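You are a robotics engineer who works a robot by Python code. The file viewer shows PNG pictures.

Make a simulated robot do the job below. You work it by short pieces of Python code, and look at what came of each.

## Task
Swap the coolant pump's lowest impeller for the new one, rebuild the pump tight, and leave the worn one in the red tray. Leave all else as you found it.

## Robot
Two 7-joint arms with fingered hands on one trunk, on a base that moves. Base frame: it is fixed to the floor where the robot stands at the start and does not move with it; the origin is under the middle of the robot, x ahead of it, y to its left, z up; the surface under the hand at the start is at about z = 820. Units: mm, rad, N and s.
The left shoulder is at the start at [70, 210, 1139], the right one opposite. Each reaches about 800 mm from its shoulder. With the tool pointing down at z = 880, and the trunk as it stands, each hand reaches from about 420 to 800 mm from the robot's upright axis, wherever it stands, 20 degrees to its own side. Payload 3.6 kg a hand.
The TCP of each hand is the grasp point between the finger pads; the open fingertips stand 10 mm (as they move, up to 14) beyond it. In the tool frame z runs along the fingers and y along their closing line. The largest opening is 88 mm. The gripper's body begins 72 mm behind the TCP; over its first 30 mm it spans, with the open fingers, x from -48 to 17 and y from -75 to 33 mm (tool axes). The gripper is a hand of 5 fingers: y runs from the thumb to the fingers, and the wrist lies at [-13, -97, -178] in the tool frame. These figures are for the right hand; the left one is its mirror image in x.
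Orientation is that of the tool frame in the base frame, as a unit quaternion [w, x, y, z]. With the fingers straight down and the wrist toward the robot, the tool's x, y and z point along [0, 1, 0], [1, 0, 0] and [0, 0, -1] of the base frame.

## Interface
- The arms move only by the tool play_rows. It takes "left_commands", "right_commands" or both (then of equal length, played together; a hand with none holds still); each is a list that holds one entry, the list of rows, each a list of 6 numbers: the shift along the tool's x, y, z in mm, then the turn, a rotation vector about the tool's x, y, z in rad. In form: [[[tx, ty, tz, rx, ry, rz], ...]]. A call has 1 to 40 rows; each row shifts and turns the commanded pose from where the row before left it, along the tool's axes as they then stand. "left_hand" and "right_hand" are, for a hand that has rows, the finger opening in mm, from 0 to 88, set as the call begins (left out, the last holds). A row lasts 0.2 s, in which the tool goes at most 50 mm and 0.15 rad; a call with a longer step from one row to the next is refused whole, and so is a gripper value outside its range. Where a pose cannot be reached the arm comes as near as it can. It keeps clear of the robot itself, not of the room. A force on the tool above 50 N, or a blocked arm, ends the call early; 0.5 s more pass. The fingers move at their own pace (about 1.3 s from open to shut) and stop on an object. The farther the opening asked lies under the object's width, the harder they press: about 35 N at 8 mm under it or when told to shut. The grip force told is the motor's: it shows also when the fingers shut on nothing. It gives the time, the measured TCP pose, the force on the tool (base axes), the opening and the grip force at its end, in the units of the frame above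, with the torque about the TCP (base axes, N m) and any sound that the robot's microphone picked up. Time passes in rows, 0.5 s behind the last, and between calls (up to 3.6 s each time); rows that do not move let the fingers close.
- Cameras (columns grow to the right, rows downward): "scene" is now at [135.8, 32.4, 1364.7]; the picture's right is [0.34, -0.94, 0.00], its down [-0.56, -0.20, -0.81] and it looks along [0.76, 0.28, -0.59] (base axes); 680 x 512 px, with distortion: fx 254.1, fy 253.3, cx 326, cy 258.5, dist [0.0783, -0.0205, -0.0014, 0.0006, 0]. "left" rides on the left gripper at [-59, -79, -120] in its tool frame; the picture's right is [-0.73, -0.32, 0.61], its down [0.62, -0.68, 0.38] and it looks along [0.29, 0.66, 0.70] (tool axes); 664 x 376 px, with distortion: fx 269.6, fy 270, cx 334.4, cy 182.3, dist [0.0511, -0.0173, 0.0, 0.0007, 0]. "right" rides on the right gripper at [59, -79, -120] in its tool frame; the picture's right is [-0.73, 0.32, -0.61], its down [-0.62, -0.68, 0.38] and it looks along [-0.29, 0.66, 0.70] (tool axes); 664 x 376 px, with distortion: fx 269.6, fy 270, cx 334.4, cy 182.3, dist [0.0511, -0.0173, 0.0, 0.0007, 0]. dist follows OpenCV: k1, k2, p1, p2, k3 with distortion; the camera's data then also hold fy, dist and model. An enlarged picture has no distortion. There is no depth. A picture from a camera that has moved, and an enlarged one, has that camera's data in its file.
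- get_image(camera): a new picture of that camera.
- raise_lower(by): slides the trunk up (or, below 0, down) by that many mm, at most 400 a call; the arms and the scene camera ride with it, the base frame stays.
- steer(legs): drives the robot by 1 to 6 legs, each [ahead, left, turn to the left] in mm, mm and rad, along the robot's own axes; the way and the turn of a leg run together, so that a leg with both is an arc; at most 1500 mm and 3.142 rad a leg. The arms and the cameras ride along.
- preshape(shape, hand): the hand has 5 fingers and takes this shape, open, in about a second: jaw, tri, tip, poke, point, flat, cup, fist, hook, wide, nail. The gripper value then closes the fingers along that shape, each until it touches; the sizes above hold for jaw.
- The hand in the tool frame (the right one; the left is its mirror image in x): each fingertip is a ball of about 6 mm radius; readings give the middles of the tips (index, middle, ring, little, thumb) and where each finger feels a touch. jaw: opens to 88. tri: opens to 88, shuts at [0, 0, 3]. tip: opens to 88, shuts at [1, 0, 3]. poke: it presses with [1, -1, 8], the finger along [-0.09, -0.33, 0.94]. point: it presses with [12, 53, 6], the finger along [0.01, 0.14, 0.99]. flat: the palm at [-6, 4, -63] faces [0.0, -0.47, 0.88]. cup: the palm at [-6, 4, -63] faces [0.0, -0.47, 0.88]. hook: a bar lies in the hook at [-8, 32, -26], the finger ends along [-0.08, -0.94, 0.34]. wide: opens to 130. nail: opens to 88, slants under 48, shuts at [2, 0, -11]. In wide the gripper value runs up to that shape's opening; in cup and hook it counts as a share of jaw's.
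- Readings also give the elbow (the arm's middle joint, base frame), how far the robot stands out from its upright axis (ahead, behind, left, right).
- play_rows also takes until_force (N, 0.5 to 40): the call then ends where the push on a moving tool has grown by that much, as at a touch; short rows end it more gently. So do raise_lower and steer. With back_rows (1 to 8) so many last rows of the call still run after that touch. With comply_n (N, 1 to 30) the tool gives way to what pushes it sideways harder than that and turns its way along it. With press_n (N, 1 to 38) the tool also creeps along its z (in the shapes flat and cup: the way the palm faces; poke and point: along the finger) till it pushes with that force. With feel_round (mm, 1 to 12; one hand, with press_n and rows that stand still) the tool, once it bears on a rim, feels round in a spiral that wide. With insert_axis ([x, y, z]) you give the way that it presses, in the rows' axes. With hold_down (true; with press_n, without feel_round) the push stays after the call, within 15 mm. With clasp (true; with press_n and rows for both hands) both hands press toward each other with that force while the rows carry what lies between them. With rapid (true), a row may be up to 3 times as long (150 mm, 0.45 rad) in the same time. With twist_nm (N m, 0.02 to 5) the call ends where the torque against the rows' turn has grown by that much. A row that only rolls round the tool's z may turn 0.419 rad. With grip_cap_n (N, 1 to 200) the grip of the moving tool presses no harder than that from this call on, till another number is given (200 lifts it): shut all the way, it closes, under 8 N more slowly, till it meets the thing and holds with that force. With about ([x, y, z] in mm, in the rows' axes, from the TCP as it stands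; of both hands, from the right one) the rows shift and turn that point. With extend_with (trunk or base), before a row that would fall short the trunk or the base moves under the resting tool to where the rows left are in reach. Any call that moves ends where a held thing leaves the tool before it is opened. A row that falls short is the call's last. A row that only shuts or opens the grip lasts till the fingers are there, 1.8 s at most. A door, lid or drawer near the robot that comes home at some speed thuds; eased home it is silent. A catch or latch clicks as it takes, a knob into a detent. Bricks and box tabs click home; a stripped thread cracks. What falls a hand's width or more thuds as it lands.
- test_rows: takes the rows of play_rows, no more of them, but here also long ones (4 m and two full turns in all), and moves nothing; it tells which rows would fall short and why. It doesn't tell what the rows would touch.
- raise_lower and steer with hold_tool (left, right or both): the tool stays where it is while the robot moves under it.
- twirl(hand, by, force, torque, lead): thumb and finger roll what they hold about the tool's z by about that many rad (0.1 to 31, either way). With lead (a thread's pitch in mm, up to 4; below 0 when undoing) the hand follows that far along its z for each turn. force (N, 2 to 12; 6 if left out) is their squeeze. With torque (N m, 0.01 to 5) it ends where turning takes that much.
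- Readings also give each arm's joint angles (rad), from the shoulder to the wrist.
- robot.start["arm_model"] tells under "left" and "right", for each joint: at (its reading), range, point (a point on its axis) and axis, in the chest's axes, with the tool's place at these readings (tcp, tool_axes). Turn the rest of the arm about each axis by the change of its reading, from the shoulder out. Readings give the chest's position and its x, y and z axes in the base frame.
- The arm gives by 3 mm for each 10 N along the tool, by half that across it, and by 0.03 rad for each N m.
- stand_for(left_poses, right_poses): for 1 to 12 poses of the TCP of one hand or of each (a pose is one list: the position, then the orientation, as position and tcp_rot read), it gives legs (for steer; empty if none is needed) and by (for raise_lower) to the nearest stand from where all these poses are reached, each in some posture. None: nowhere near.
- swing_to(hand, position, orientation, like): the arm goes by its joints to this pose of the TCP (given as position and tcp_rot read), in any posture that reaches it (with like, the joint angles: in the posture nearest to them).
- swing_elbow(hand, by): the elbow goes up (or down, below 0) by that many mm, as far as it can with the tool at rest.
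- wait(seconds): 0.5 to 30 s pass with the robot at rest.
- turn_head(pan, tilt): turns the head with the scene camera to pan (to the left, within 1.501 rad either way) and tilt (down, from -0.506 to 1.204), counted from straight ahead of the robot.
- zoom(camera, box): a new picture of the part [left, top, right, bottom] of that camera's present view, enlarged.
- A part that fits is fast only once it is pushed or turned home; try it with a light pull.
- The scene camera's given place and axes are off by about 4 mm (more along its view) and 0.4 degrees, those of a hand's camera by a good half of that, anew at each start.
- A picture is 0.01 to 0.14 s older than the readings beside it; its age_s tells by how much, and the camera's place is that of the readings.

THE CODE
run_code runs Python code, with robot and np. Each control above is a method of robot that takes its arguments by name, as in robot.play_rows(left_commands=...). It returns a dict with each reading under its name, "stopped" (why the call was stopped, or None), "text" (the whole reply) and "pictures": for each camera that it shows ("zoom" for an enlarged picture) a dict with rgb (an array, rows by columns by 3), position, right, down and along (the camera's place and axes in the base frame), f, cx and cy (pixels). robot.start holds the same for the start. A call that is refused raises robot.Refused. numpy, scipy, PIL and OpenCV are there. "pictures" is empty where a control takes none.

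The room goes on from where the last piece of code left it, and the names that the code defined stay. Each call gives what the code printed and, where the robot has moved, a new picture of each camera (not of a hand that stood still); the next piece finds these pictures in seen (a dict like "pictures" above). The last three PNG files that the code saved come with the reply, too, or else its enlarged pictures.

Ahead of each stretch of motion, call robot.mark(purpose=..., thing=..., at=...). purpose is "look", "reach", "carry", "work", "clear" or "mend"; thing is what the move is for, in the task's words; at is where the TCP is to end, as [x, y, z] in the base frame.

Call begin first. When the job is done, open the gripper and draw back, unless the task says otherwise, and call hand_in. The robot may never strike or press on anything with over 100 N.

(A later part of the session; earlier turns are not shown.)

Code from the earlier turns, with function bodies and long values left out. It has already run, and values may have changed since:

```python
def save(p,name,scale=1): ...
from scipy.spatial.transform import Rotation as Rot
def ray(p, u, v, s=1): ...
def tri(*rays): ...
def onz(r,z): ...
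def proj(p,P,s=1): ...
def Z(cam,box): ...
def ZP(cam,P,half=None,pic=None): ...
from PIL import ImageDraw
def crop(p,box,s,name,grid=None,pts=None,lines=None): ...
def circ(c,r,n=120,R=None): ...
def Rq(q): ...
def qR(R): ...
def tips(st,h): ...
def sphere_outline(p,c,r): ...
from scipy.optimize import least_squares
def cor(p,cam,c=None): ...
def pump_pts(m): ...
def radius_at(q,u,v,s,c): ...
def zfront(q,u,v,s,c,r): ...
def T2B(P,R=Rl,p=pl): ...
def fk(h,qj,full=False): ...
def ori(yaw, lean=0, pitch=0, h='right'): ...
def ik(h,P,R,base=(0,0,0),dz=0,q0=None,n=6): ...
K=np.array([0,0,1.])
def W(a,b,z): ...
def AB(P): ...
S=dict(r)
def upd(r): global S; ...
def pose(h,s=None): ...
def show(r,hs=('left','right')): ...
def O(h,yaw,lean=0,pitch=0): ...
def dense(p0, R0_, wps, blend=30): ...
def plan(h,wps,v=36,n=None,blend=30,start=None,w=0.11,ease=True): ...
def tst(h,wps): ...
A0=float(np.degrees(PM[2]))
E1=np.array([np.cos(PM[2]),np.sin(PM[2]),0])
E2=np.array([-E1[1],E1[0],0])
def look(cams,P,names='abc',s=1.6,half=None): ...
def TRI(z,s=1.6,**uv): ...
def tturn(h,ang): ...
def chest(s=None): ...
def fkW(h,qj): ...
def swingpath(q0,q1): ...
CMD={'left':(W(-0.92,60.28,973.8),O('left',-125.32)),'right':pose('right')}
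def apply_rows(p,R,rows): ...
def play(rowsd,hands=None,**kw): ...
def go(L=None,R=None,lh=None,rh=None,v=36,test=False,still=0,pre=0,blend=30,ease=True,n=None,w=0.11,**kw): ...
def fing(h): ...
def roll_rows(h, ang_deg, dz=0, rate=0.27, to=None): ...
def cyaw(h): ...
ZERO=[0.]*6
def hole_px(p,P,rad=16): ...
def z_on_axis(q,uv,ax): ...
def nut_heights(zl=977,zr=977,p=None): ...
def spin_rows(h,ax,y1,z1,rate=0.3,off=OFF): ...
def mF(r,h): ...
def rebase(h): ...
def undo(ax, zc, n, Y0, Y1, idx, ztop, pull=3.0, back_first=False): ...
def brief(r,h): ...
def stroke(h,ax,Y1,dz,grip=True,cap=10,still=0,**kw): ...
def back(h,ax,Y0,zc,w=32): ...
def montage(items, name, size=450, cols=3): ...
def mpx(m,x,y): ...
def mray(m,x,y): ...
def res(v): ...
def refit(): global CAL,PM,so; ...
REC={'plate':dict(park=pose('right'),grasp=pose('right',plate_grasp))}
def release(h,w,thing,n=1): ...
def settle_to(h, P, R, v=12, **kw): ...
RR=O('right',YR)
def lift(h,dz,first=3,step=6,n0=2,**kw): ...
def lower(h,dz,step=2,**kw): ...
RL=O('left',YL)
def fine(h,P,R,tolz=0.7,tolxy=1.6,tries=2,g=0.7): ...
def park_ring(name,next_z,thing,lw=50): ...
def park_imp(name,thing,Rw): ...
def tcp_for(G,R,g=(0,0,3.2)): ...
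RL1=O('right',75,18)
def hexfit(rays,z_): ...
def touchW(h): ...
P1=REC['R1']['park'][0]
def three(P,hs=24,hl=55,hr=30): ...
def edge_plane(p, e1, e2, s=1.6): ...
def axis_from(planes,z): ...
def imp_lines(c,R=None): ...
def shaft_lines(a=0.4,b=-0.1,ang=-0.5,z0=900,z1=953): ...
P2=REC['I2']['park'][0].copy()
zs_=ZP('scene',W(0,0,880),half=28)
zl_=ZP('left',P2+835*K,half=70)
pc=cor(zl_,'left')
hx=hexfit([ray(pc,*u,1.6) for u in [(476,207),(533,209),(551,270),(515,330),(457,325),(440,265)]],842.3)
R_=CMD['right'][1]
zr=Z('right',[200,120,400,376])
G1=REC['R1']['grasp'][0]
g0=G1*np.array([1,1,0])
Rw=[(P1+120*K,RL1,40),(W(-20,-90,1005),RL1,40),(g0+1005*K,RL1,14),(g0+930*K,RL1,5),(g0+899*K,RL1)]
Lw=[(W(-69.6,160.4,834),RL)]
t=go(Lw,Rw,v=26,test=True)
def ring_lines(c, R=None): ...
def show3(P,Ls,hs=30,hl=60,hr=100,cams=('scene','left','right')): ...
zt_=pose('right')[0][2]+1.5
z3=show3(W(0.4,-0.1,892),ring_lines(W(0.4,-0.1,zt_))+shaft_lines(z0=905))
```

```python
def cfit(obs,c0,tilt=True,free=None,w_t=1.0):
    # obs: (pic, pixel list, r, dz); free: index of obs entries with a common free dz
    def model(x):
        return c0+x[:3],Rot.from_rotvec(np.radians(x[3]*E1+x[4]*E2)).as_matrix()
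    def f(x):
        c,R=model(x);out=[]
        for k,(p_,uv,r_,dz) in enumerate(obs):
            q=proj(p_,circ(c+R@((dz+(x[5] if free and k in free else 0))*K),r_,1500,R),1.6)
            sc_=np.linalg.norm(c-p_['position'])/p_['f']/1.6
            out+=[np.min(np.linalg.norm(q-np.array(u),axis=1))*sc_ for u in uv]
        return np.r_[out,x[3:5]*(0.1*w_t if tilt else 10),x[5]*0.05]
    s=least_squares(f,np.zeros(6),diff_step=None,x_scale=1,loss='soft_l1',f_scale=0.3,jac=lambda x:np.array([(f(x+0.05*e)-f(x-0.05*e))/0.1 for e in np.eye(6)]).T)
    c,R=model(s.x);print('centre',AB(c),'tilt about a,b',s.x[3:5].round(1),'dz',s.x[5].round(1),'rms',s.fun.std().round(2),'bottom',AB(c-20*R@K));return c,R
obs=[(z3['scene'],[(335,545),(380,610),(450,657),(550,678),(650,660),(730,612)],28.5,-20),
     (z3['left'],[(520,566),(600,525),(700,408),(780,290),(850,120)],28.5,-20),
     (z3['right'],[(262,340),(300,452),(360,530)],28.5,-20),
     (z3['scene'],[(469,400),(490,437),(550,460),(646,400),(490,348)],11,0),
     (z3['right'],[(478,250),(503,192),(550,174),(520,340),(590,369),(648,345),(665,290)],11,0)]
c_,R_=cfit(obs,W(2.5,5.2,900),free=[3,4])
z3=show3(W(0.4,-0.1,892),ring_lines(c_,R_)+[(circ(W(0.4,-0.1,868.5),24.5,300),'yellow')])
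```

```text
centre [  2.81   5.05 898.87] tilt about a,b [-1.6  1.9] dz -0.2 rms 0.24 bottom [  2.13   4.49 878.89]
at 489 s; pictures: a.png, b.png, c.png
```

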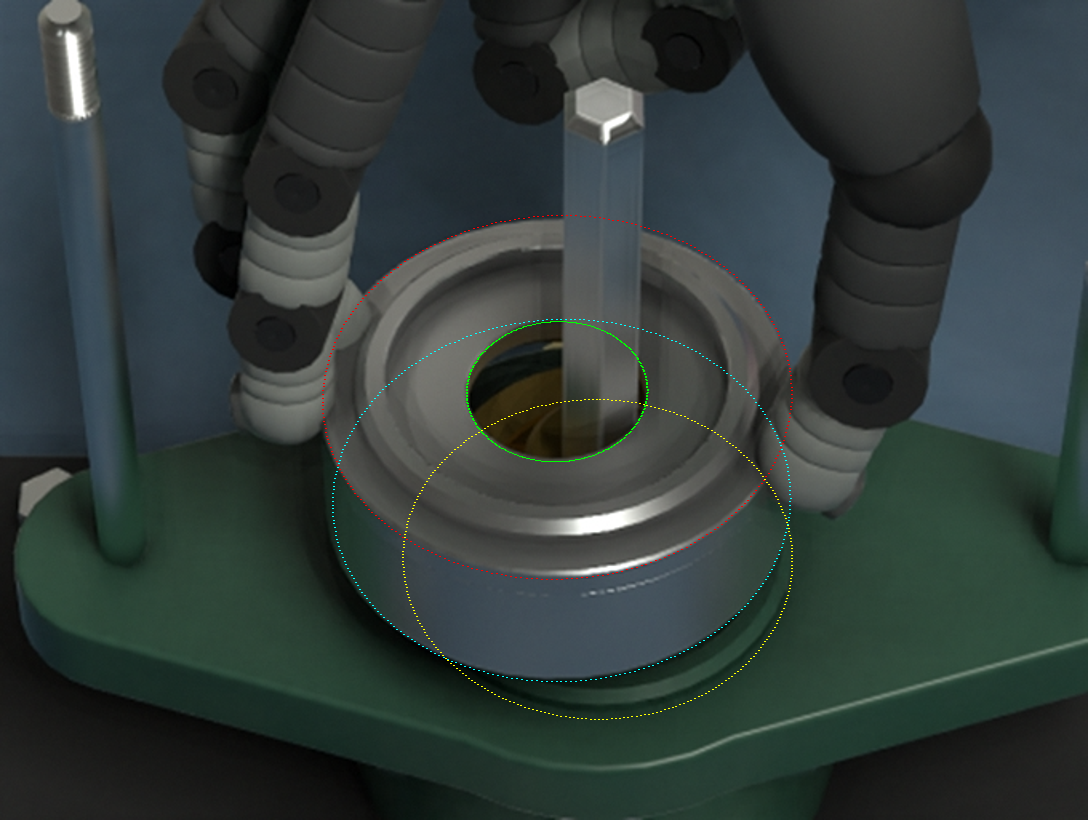

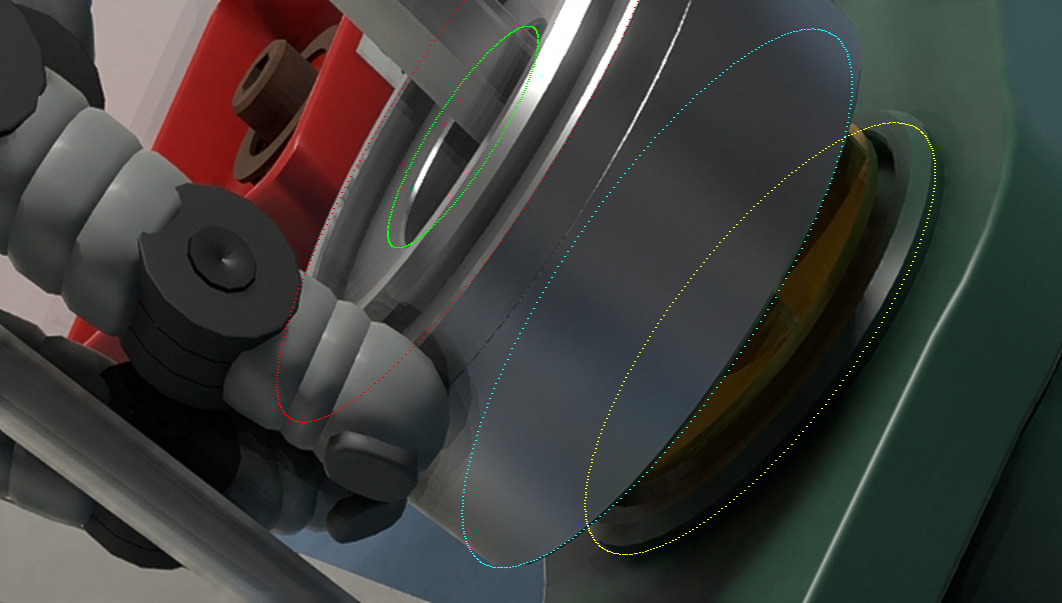

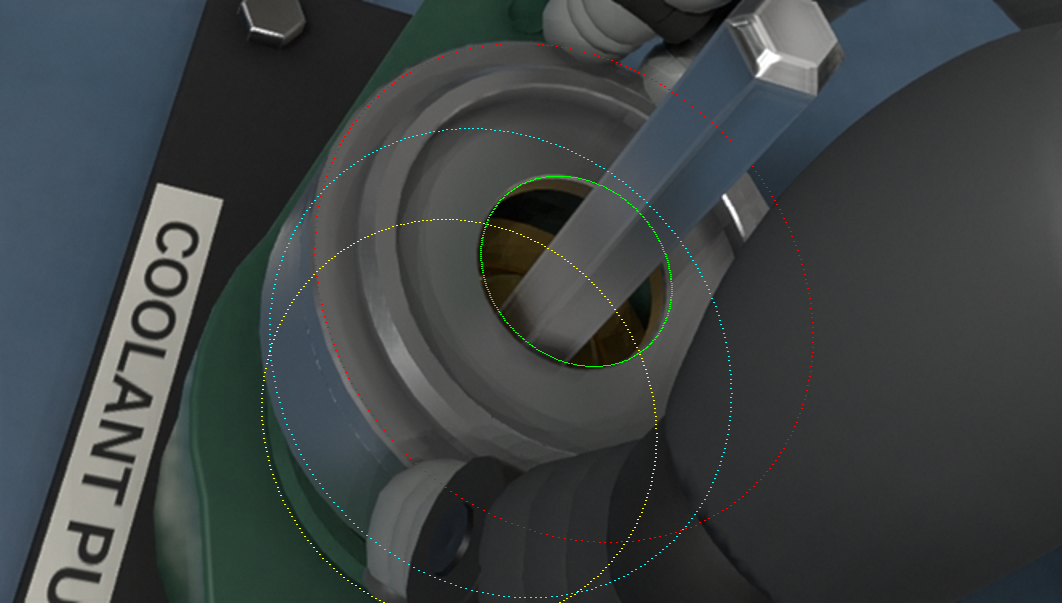

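```python
p_now=pose('right')[0]
Rn=Rot.from_rotvec(np.radians(1.5)*E1).as_matrix()@CMD['right'][1]
tgt=p_now-1.9*E1-4.8*E2-3.5*K
go(R=[(CMD['right'][0]+(tgt-p_now),Rn)],n=3)
e=tgt-pose('right')[0];print('off',e@E1,e@E2,e[2])
e[2]=0;R_=CMD['right'][1]
rows=[np.r_[R_.T@(0.7*e-1.3*K),0,0,0]]+[np.r_[R_.T@(-1.3*K),0,0,0]]*9
r=play({'right':rows},comply_n=1.5,until_force=5)
fing('right')
z3=show3(W(0.4,-0.1,885),ring_lines(W(0.4,-0.1,888.5)))
```

```text
t489.5 right ab [ -1.85  -4.62 896.9 ] yaw 74.8 err [0.14 1.12 1.4 ] [ 0.1 -0.1 -0.2] F [-0.1  0.3 -1. ] T [0.01, 0.01, -0.01] w 54.1 gf 15.0 
off 0.9222284131514376 1.2502088215201805 -1.2999999999999545
t491.8 right ab [ -1.73  -2.52 891.2 ] yaw 74.9 err [0. 0. 0.] [0. 0. 0.] F [ 0.5 -0.4  1.4] T [0.04, 0.0, 0.04] w 53.7 gf 15.3 ["stopped in row 10 (right hand): the force on the tool changed by as much as was asked; the commanded pose now lies on the row's line, as far along as "]
  tips [[6.9, 36.3, 5.1], [-8.1, 35.1, 3.6], [-20.7, -4.3, -55.2], [-30.9, -3.8, -59.5], [1.1, -27.2, 2.6]] touch [[5.4, 31.4, 7.4], [-7.7, 32.0, 3.7], None, None, [1.5, -22.7, 2.8]]
at 492 s; pictures: scene, right, a.png, b.png, c.png
```

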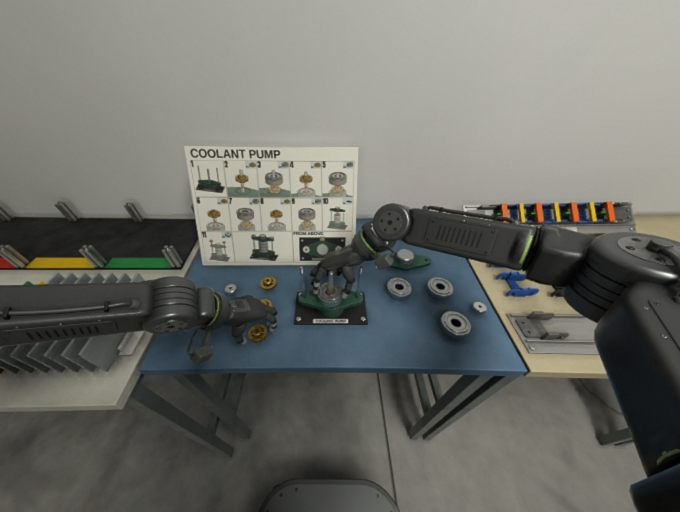

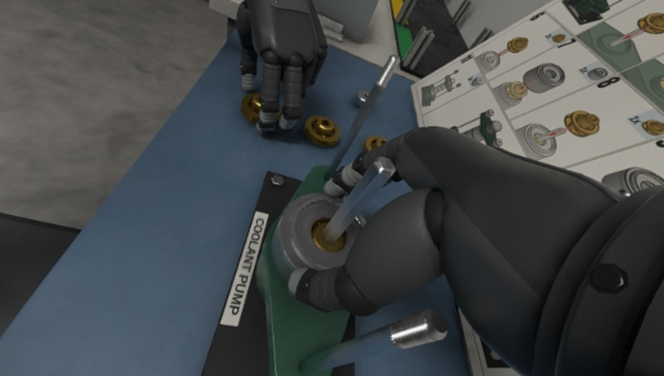

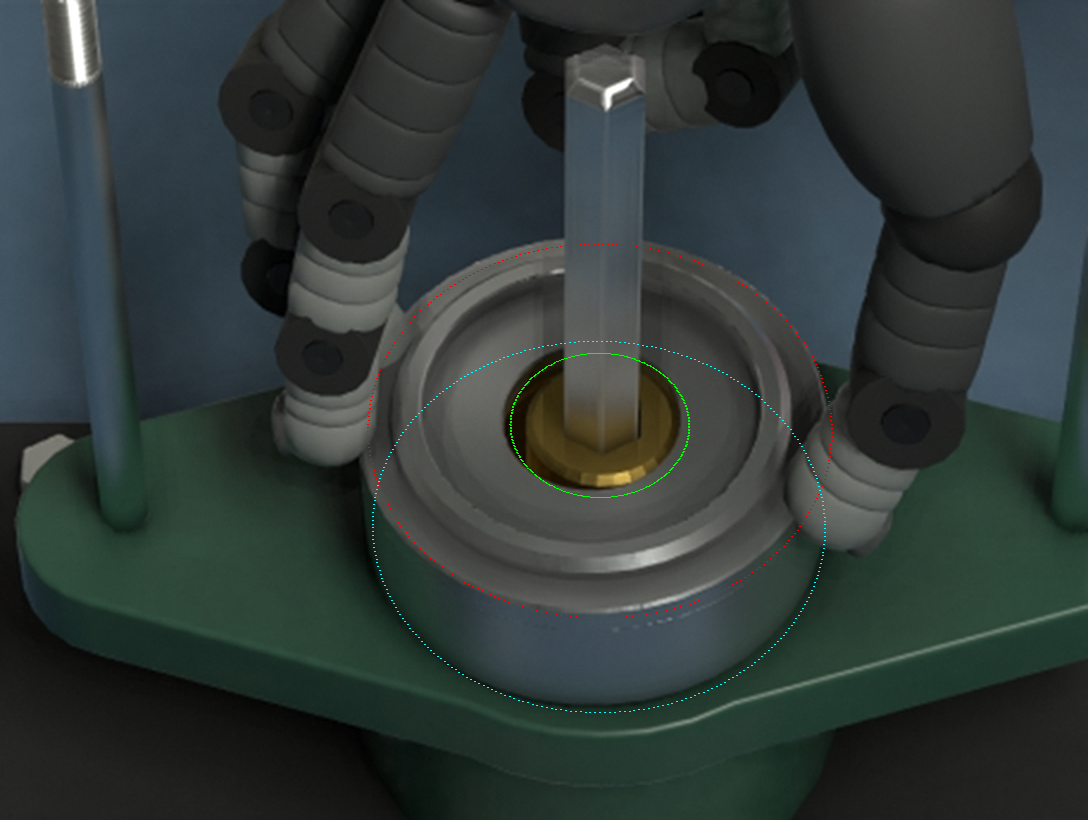

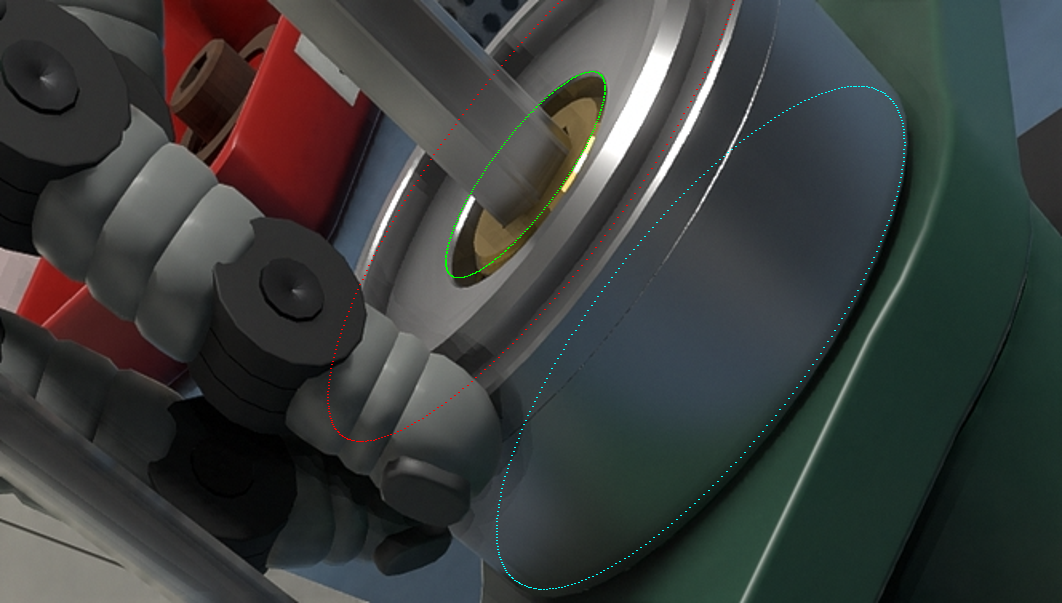

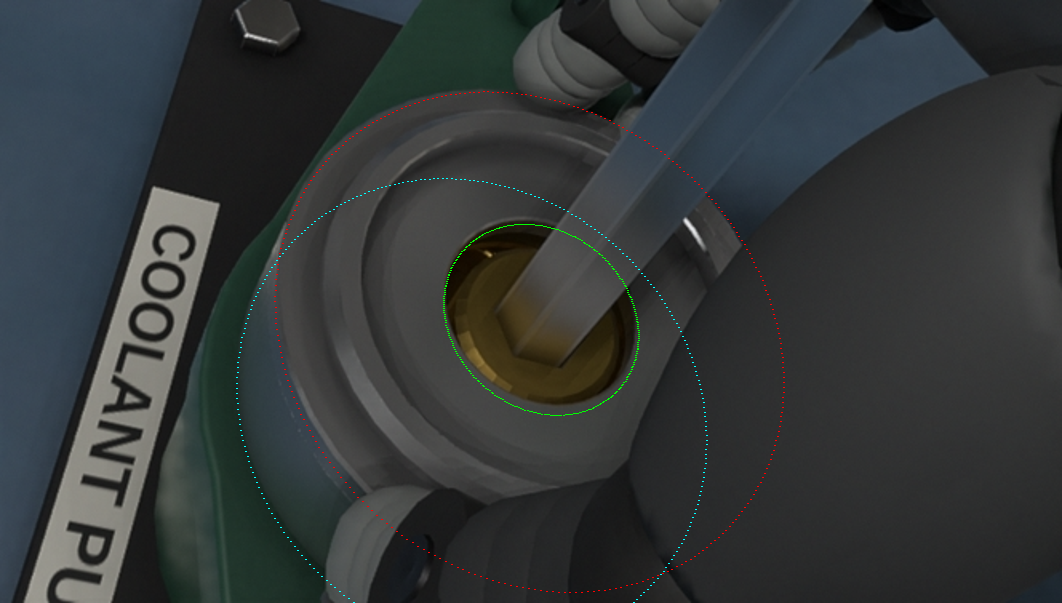

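```python
robot.mark(purpose='work',thing='ring 1',at=(pose('right')[0]-2*K).tolist())
R_=CMD['right'][1]
rows=[np.r_[R_.T@(-0.9*E2-0.2*K),0,0,0]]+[np.r_[R_.T@(-1.0*K),0,0,0]]*6
r=play({'right':rows},comply_n=1.5,until_force=7)
fing('right')
z3=show3(W(0.4,-0.1,885),ring_lines(W(0.4,-0.1,888.5)))
```

```text
t493.9 right ab [ -0.99  -2.93 887.9 ] yaw 75.0 err [0. 0. 0.] [0. 0. 0.] F [-1.1 -1.   2.3] T [0.14, -0.01, 0.02] w 53.7 gf 15.0 ["stopped in row 7 (right hand): the force on the tool changed by as much as was asked; the commanded pose now lies on the row's line, as far along as t"]
  tips [[6.9, 36.3, 5.1], [-8.3, 35.5, 3.5], [-20.7, -4.3, -55.2], [-30.9, -3.8, -59.5], [1.1, -27.2, 2.6]] touch [[5.9, 32.0, 5.8], [-7.9, 32.6, 4.6], None, None, [2.9, -22.4, 3.2]]
at 494 s; pictures: scene, a.png, b.png, c.png
```

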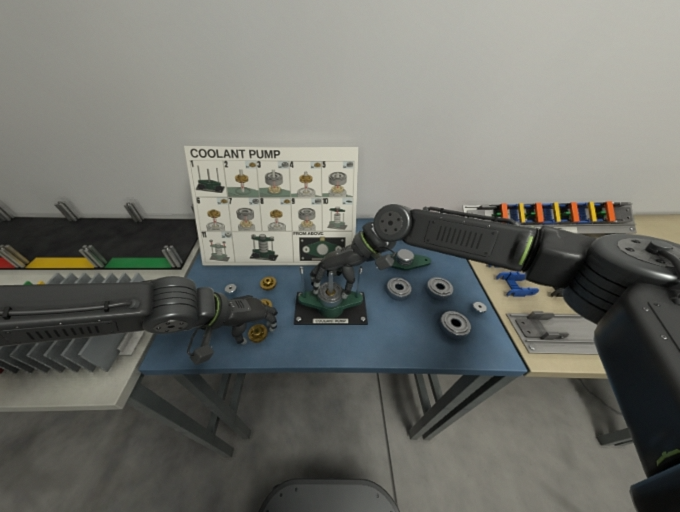

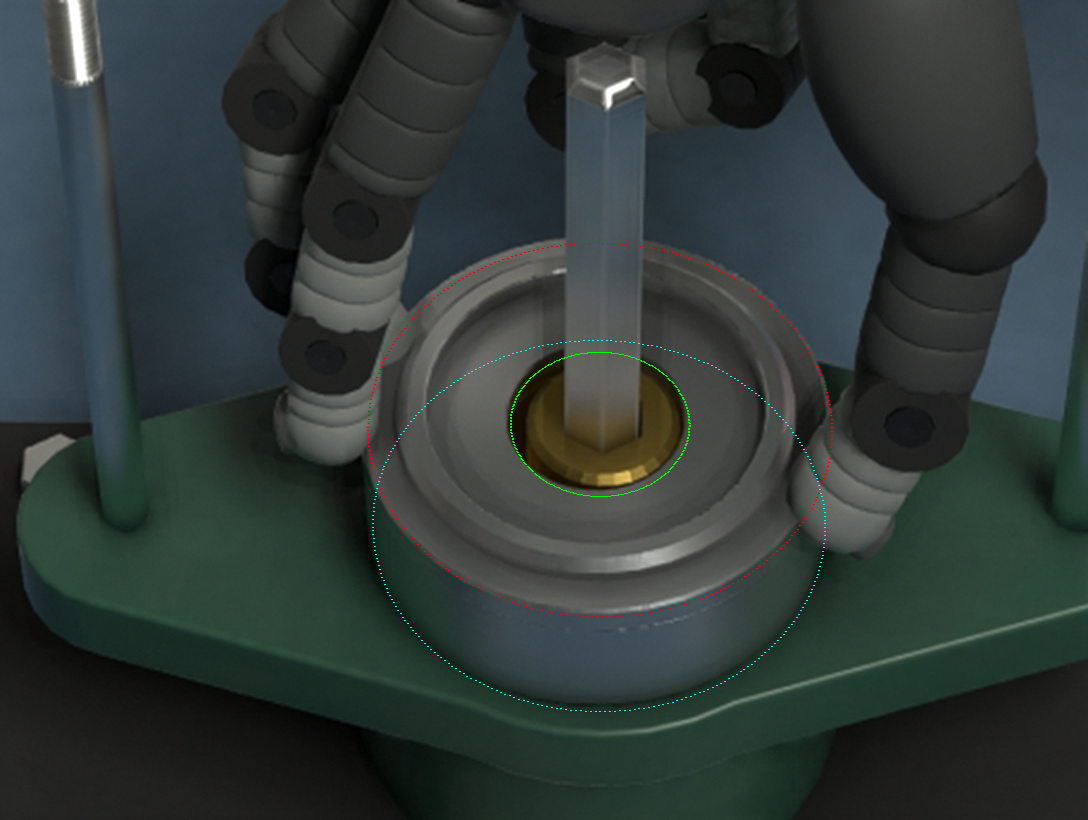

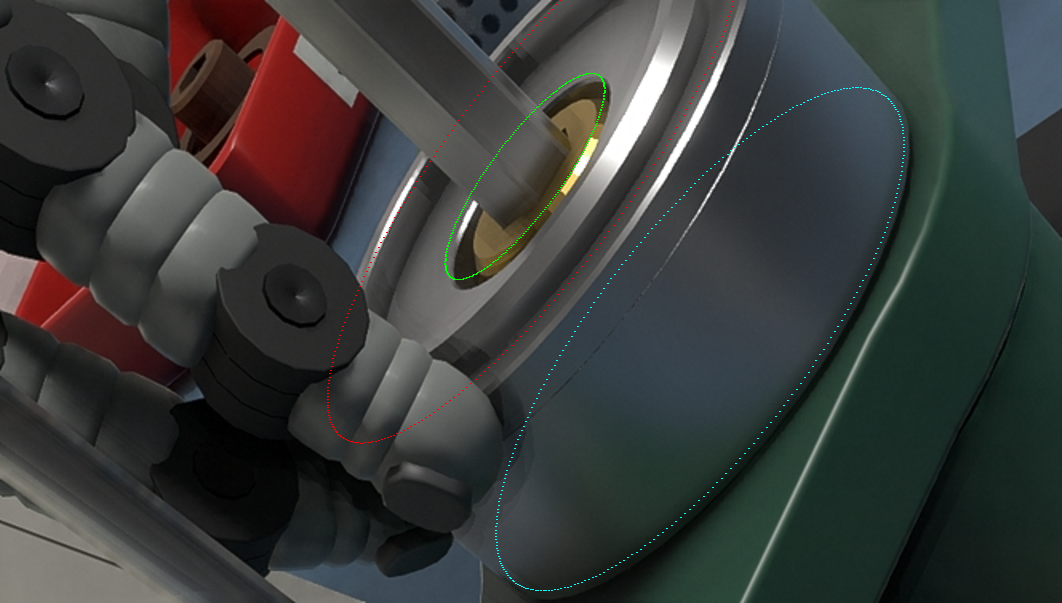

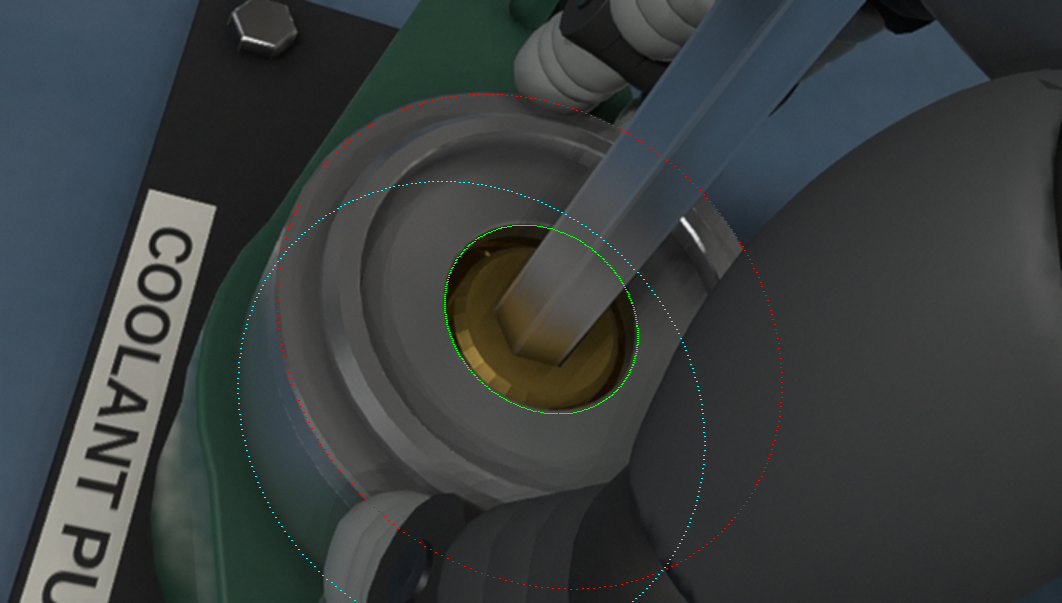

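```python
def pick_imp(name,thing):
    robot.mark(purpose='reach',thing=thing,at=(pose('left')[0]*np.array([1,1,0])+831*K).tolist())
    lower('left',8,step=1.6,until_force=1.5)
    CMD['left']=(pose('left')[0],RL)
    play({'left':[ZERO]*2},{'left':0},grip_cap_n=16);fing('left');REC[name]['pick']=pose('left');rebase('left')
def to_ring(name,thing_l,Rfrom):
    P=REC[name]['park'][0];p0=CMD['right'][0];pl0=CMD['left'][0]
    robot.mark(purpose='carry',thing=thing_l,at=W(-10,150,1000).tolist())
    Rw=[(p0*np.array([1,1,0])+1003*K,Rfrom,16),(W(AB(P)[0]*0.6,-140,1000),RR,45),(P+70*K,RR,30),(P+16*K,RR,5),(P,RR)]
    Lw=[(pl0+40*K,RL,25),(W(-10,150,1000),RL)]
    return go(Lw,Rw,v=32,rh=70)
release('right',64,'ring 1')
CMD['right']=(CMD['right'][0],CMD['right'][1])
pick_imp('I2','impeller 2')
Rf=CMD['right'][1]
P=REC['R2']['park'][0];p0=CMD['right'][0];pl0=CMD['left'][0]
robot.mark(purpose='carry',thing='impeller 2',at=W(-10,150,1000).tolist())
Rw=[(p0*np.array([1,1,0])+1003*K,Rf,16),(W(30,-140,1000),RR,45),(P+70*K,RR,30),(P+16*K,RR,5),(P,RR)]
Lw=[(pl0+40*K,RL,25),(W(-10,150,1000),RL)]
t=go(Lw,Rw,v=32,test=True)
if 'fall short' not in t['text'] and S['left_grip_width']>28: 
    r=go(Lw,Rw,v=32,rh=68)
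    fing('left')
    zs_=ZP('scene',W(0,0,885),half=30);save(zs_,'a.png',1.6)
    zl_=ZP('left',W(0,0,880),half=50);save(zl_,'b.png',1.6)
    zr=ZP('right',P,half=130);save(zr,'c.png',1.6)
```

```text
t495.2 right ab [ -0.42  -3.22 888.2 ] yaw 74.8 err [ 0.56 -0.29  0.3 ] [-0.3  0.  -0.2] F [-0.3 -0.4  0.8] T [0.0, -0.02, 0.0] w 70.0 gf 0.1 
t496.9 left ab [-71.24 158.68 829.9 ] yaw -55.3 err [0. 0. 0.] [0. 0. 0.] F [0.7 1.1 0.7] T [0.0, -0.03, -0.01] w 48.3 gf 0.2 ["stopped in row 5 (left hand): the force on the tool changed by as much as was asked; the commanded pose now lies on the row's line, as far along as th"]
t498.6 left ab [-71.24 158.68 829.9 ] yaw -55.3 err [0. 0. 0.] [ 0.3 -0.2 -0.3] F [ 0.  -0.1  0. ] T [-0.02, 0.0, -0.02] w 31.6 gf 13.4 
  tips [[-9.2, 19.8, 3.0], [6.9, 21.2, 3.4], [21.0, -5.7, -52.1], [30.1, -6.0, -56.9], [-0.9, -22.9, 2.2]] touch [[-5.7, 17.2, 2.7], [6.9, 18.8, 2.5], None, None, [0.3, -18.7, 1.9]]
15 every row is in reach
left 
t502.2 left ab [ -8.36 149.82 999.1 ] yaw -55.3 err [ 1.64 -0.18 -0.9 ] [ 0.3 -0.2 -0.3] F [-0.9  0.6 -0.7] T [0.02, 0.0, -0.03] w 29.7 gf 16.1 
t502.2 right ab [  50.14 -172.11  838.  ] yaw 54.8 err [-1.43 -0.8   0.7 ] [-0.3  0.1 -0.2] F [-0.9  0.1  0.6] T [0.01, 0.01, 0.03] w 68.7 gf 0.0 
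  tips [[-7.0, 19.4, 3.4], [7.7, 20.9, 1.9], [20.7, -3.9, -55.1], [31.5, -4.9, -58.3], [1.0, -23.4, 1.9]] touch [[-5.9, 16.5, 2.9], [7.6, 18.4, 2.7], None, None, [0.9, -18.2, 2.6]]
at 502 s; pictures: scene, right, left, a.png, b.png, c.png
```

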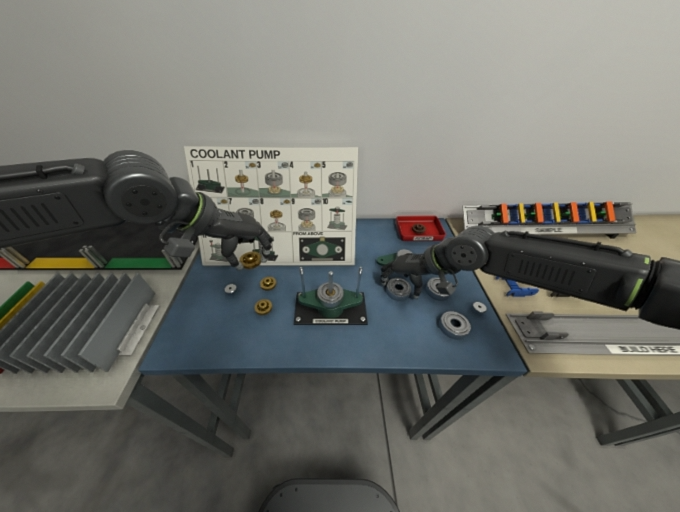

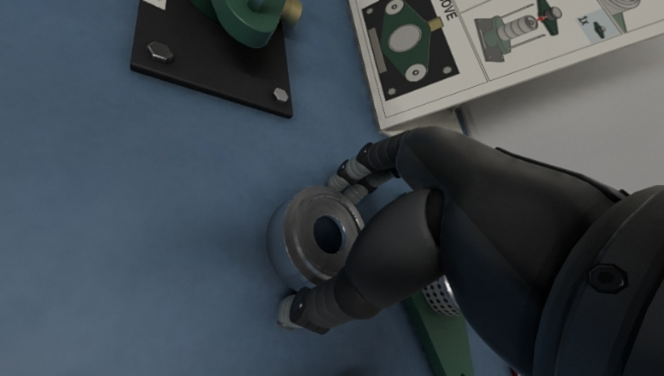

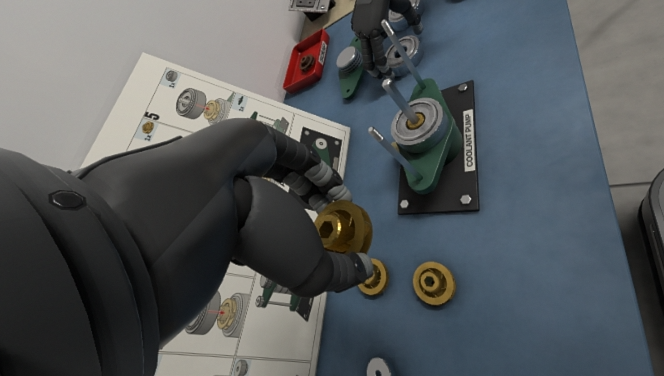

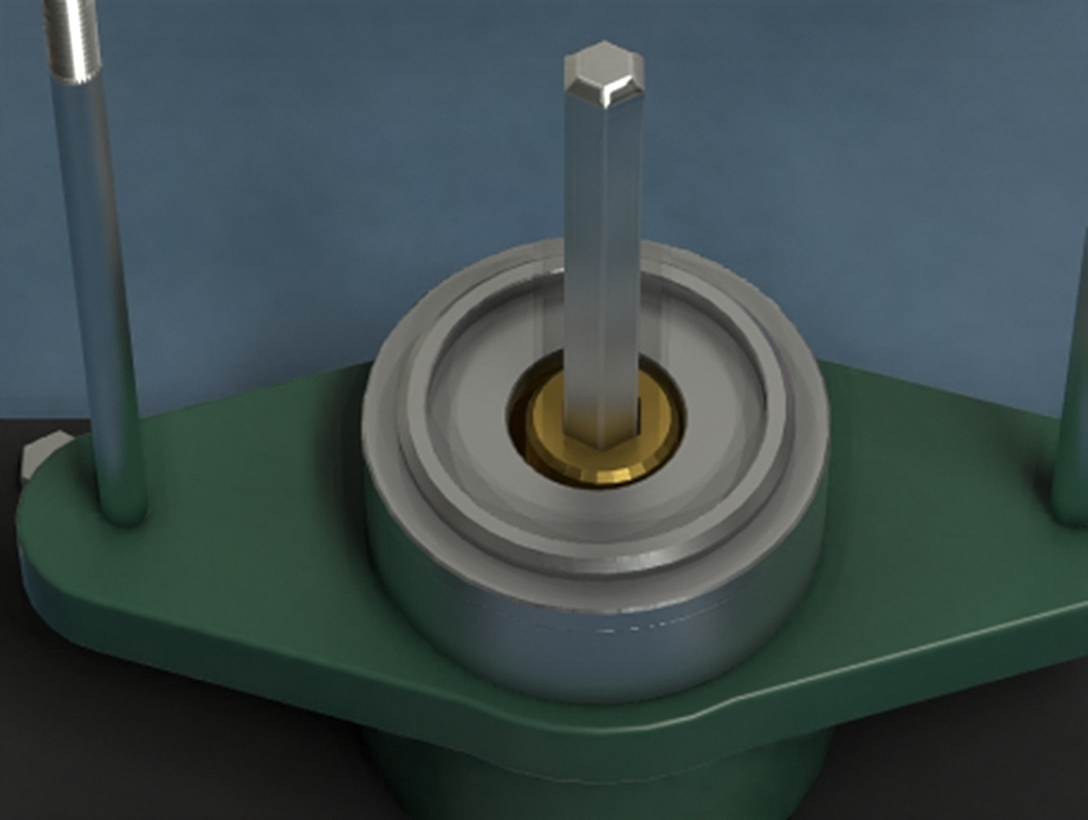

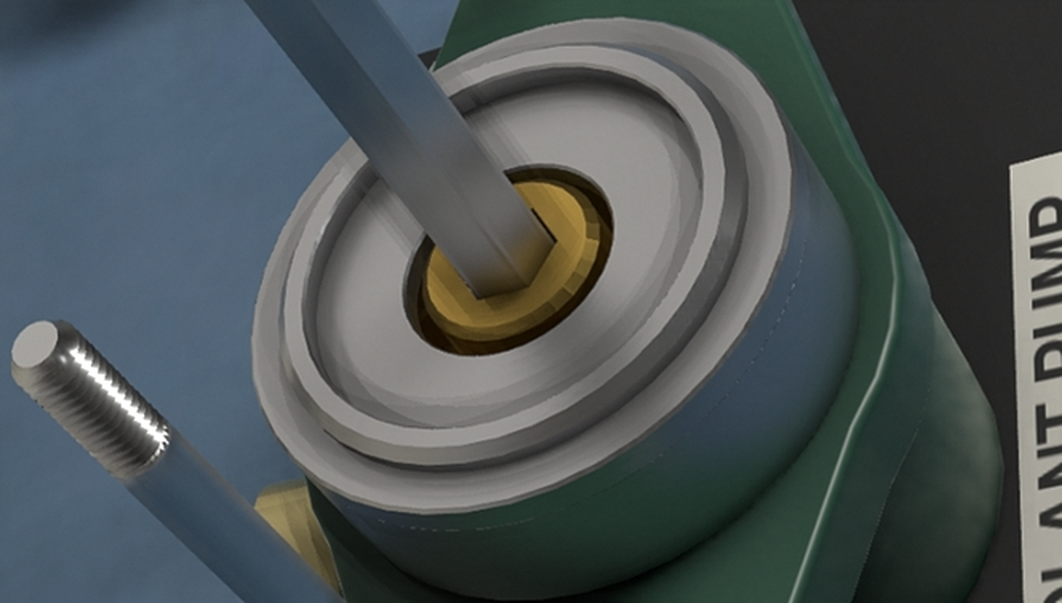

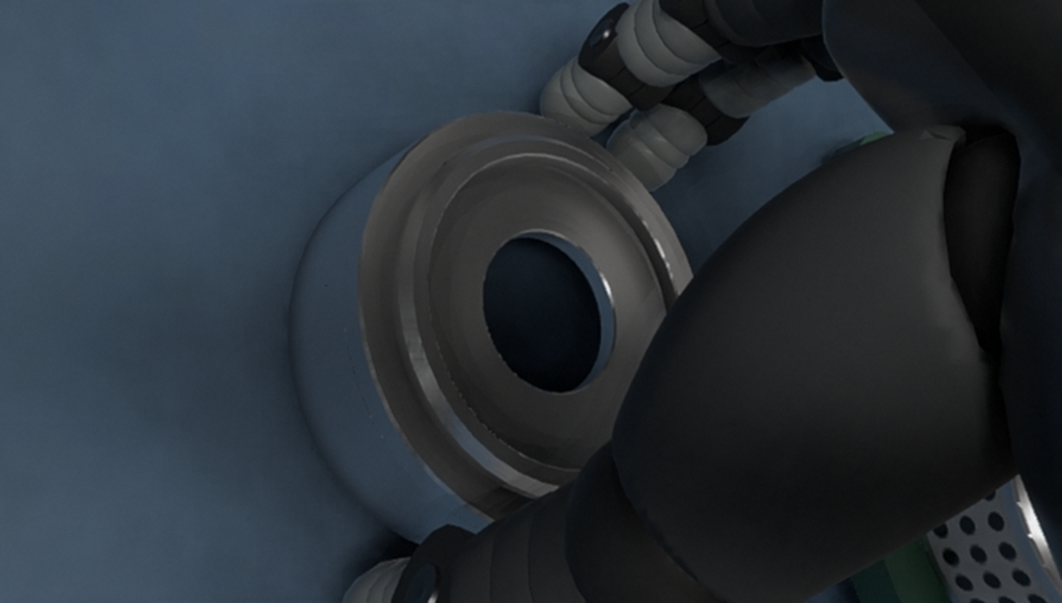

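```python
obs=[(cor(zs_,'scene'),[(362,420),(400,322),(480,260),(700,252),(795,325),(830,420),(790,530),(700,593),(600,611),(490,592),(400,528)],28.4,0),
     (cor(zl_,'left'),[(252,350),(290,215),(500,38),(620,17),(740,55),(795,170),(750,320),(620,452),(430,515),(300,470)],28.4,0)]
c_,R_=cfit(obs,W(0.4,0,888.5))
robot.mark(purpose='reach',thing='ring 2',at=pose('right')[0].tolist())
r=play({'right':[ZERO]*2},{'right':0},grip_cap_n=15);fing('right');REC['R2']['pick']=pose('right');rebase('right')
zh_=ZP('left',pose('left')[0]+8*K,half=55);save(zh_,'a.png',1.6)
zr=ZP('right',pose('right')[0],half=100);save(zr,'b.png',1.6)
```

```text
centre [  0.35   0.76 887.79] tilt about a,b [-1.3  0. ] dz 0.0 rms 0.49 bottom [  0.33   0.31 867.8 ]
t504.0 right ab [  50.44 -172.16  838.  ] yaw 54.9 err [-1.14 -0.84  0.7 ] [-0.3  0.1 -0.1] F [-0.1  0.1 -0.1] T [0.03, -0.01, 0.02] w 51.0 gf 15.2 
  tips [[8.0, 30.6, 4.4], [-7.3, 29.4, 3.3], [-20.7, -6.9, -52.9], [-31.3, -5.6, -57.4], [0.1, -32.8, 2.6]] touch [[6.8, 27.1, 3.4], [-6.5, 26.8, 3.2], None, None, [0.0, -30.0, 2.3]]
at 504 s; pictures: scene, right, a.png, b.png
```

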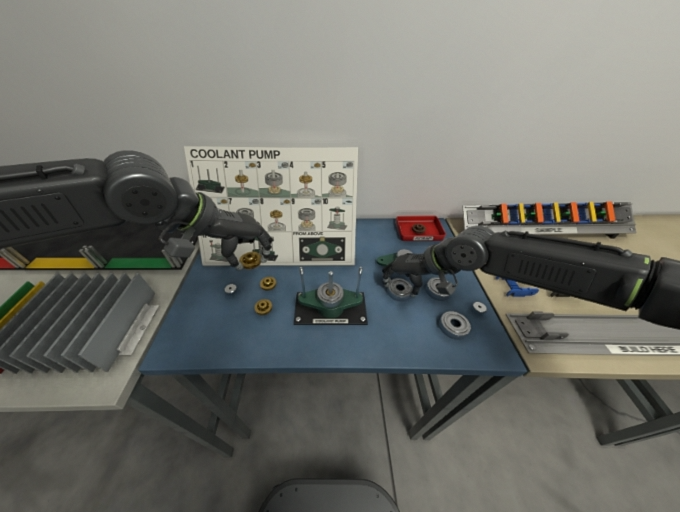

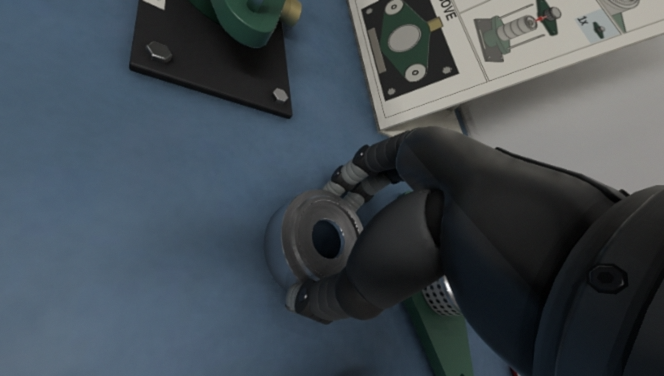

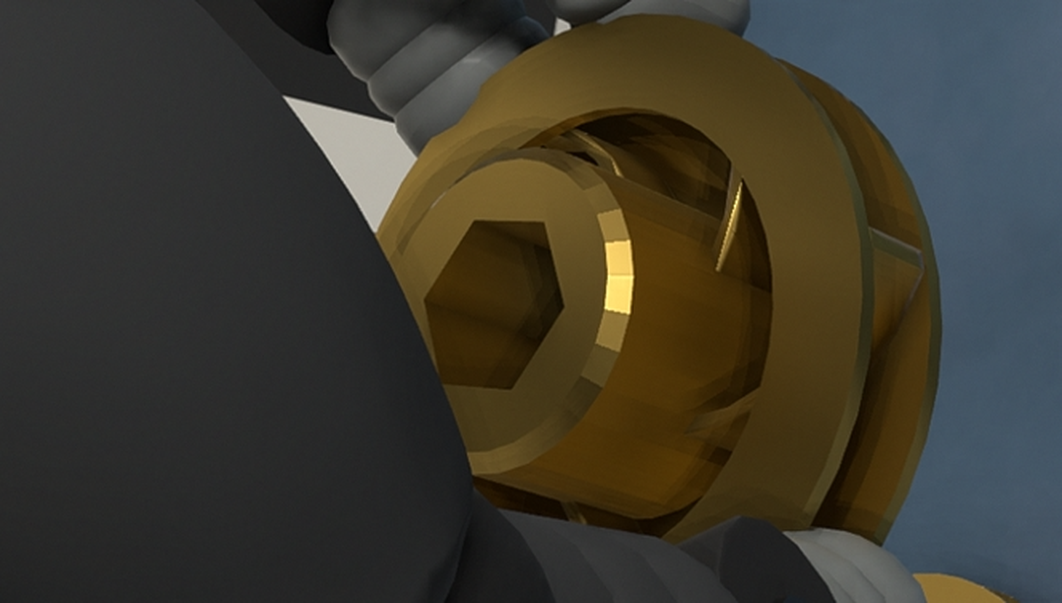

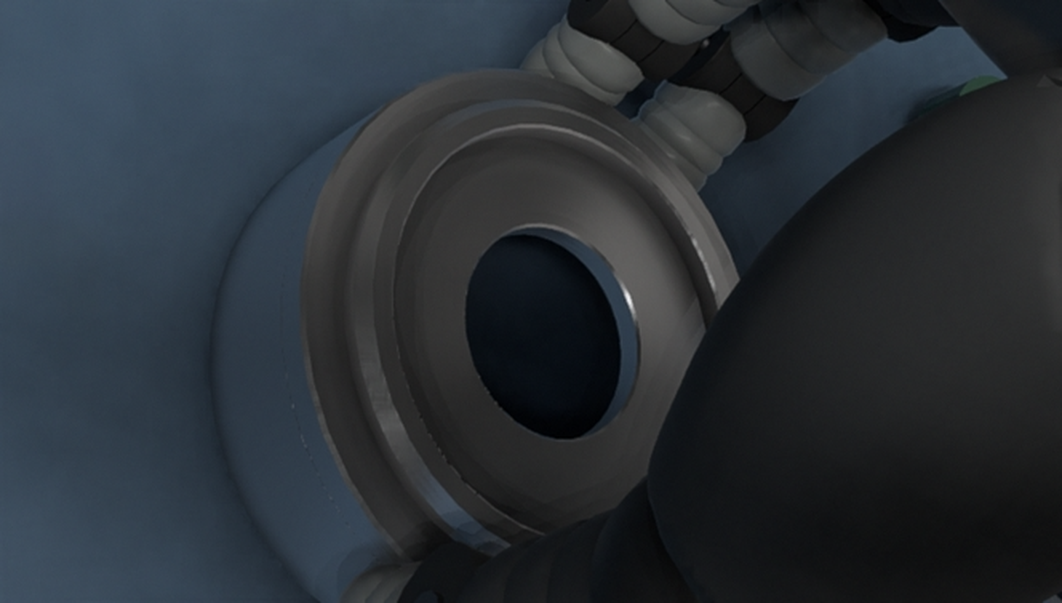

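```python
from scipy.ndimage import map_coordinates,gaussian_filter
def edge_pts(p_,c,R,r_,dz,win=5,n=120,arc=None,thr=3):
    g=gaussian_filter(p_['rgb'].astype(float),(0.8,0.8,0));H_,W_=g.shape[:2]
    q=proj(p_,circ(c+R@(dz*K),r_,n,R));t=np.roll(q,-1,0)-np.roll(q,1,0);nn=np.c_[t[:,1],-t[:,0]];nn/=np.linalg.norm(nn,axis=1)[:,None]
    s=np.arange(-win,win+0.01,0.25);out=[]
    ang=(np.degrees(np.linspace(0,2*np.pi,n,endpoint=False))-A0)%360
    for k in range(n):
        if arc and not any((ang[k]-a0)%360<=(a1-a0)%360 for a0,a1 in arc): continue
        xy=q[k]+s[:,None]*nn[k]
        if xy.min()<2 or xy[:,0].max()>W_-3 or xy[:,1].max()>H_-3: continue
        v=np.array([map_coordinates(g[...,ch],[xy[:,1],xy[:,0]],order=1) for ch in range(3)])
        d=np.linalg.norm(np.gradient(v,0.25,axis=1),axis=0);j=d.argmax()
        if d[j]>thr and 0<j<len(s)-1: out.append((xy[j]+0.5)*1.6-0.5)
    return out
def efit(specs,c,R=None,it=2,w_t=0.3,free=None):
    R=np.eye(3) if R is None else R
    for k in range(it):
        obs=[(p_,edge_pts(p_,c,R,r_,dz,win=5 if k==0 else 3,arc=arc),r_,dz) for p_,r_,dz,arc in specs]
        c,R=cfit(obs,c,w_t=w_t,free=free)
    return c,R,obs
ps_=cor(zs_,'scene')
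zl2_=cor(ZP('left',W(0,0,880),half=50),'left')
c_,R_,obs=efit([(ps_,28.5,-0.3,[(15,120),(240,345)]),(ps_,11,0,[(50,310)]),(zl2_,11,0,None),(zl2_,28.5,-0.3,[(230,60)])],W(0.4,0.5,888.3))
for nm,p_ in zip('ab',[ps_,zl2_]):
    H_,W_=p_['rgb'].shape[:2];im=crop(p_,(0,0,W_,H_),1.6,nm+'.png',lines=ring_lines(c_,R_));d=ImageDraw.Draw(im)
    for o in obs:
        if o[0] is p_:
            for u in o[1]: d.ellipse((u[0]-1.5,u[1]-1.5,u[0]+1.5,u[1]+1.5),fill='yellow')
    im.save(nm+'.png')
pc=cor(zh_,'left');pt=pose('left')[0]
for dz in (12,13): 
    hx=hexfit([ray(pc,*u,1.6) for u in [(474,221),(546,222),(564,307),(511,389),(440,386),(424,301)]],pt[2]+dz);print(hx[0]-AB(pt),hx[1:],)
```

```text
centre [  0.57   0.44 888.54] tilt about a,b [ 1.1 -0.2] dz 0.0 rms 0.28 bottom [  0.65   0.83 868.54]
centre [  0.73   0.42 888.6 ] tilt about a,b [ 1.2 -0.6] dz 0.0 rms 0.16 bottom [  0.93   0.85 868.61]
[ 0.44  3.2  12.  ] (np.float64(-2.9778079401835487), np.float64(5.423211224369427))
[-0.45  3.47 13.  ] (np.float64(-2.9778079401836197), np.float64(5.373858675738474))
at 504 s; pictures: a.png, b.png
```

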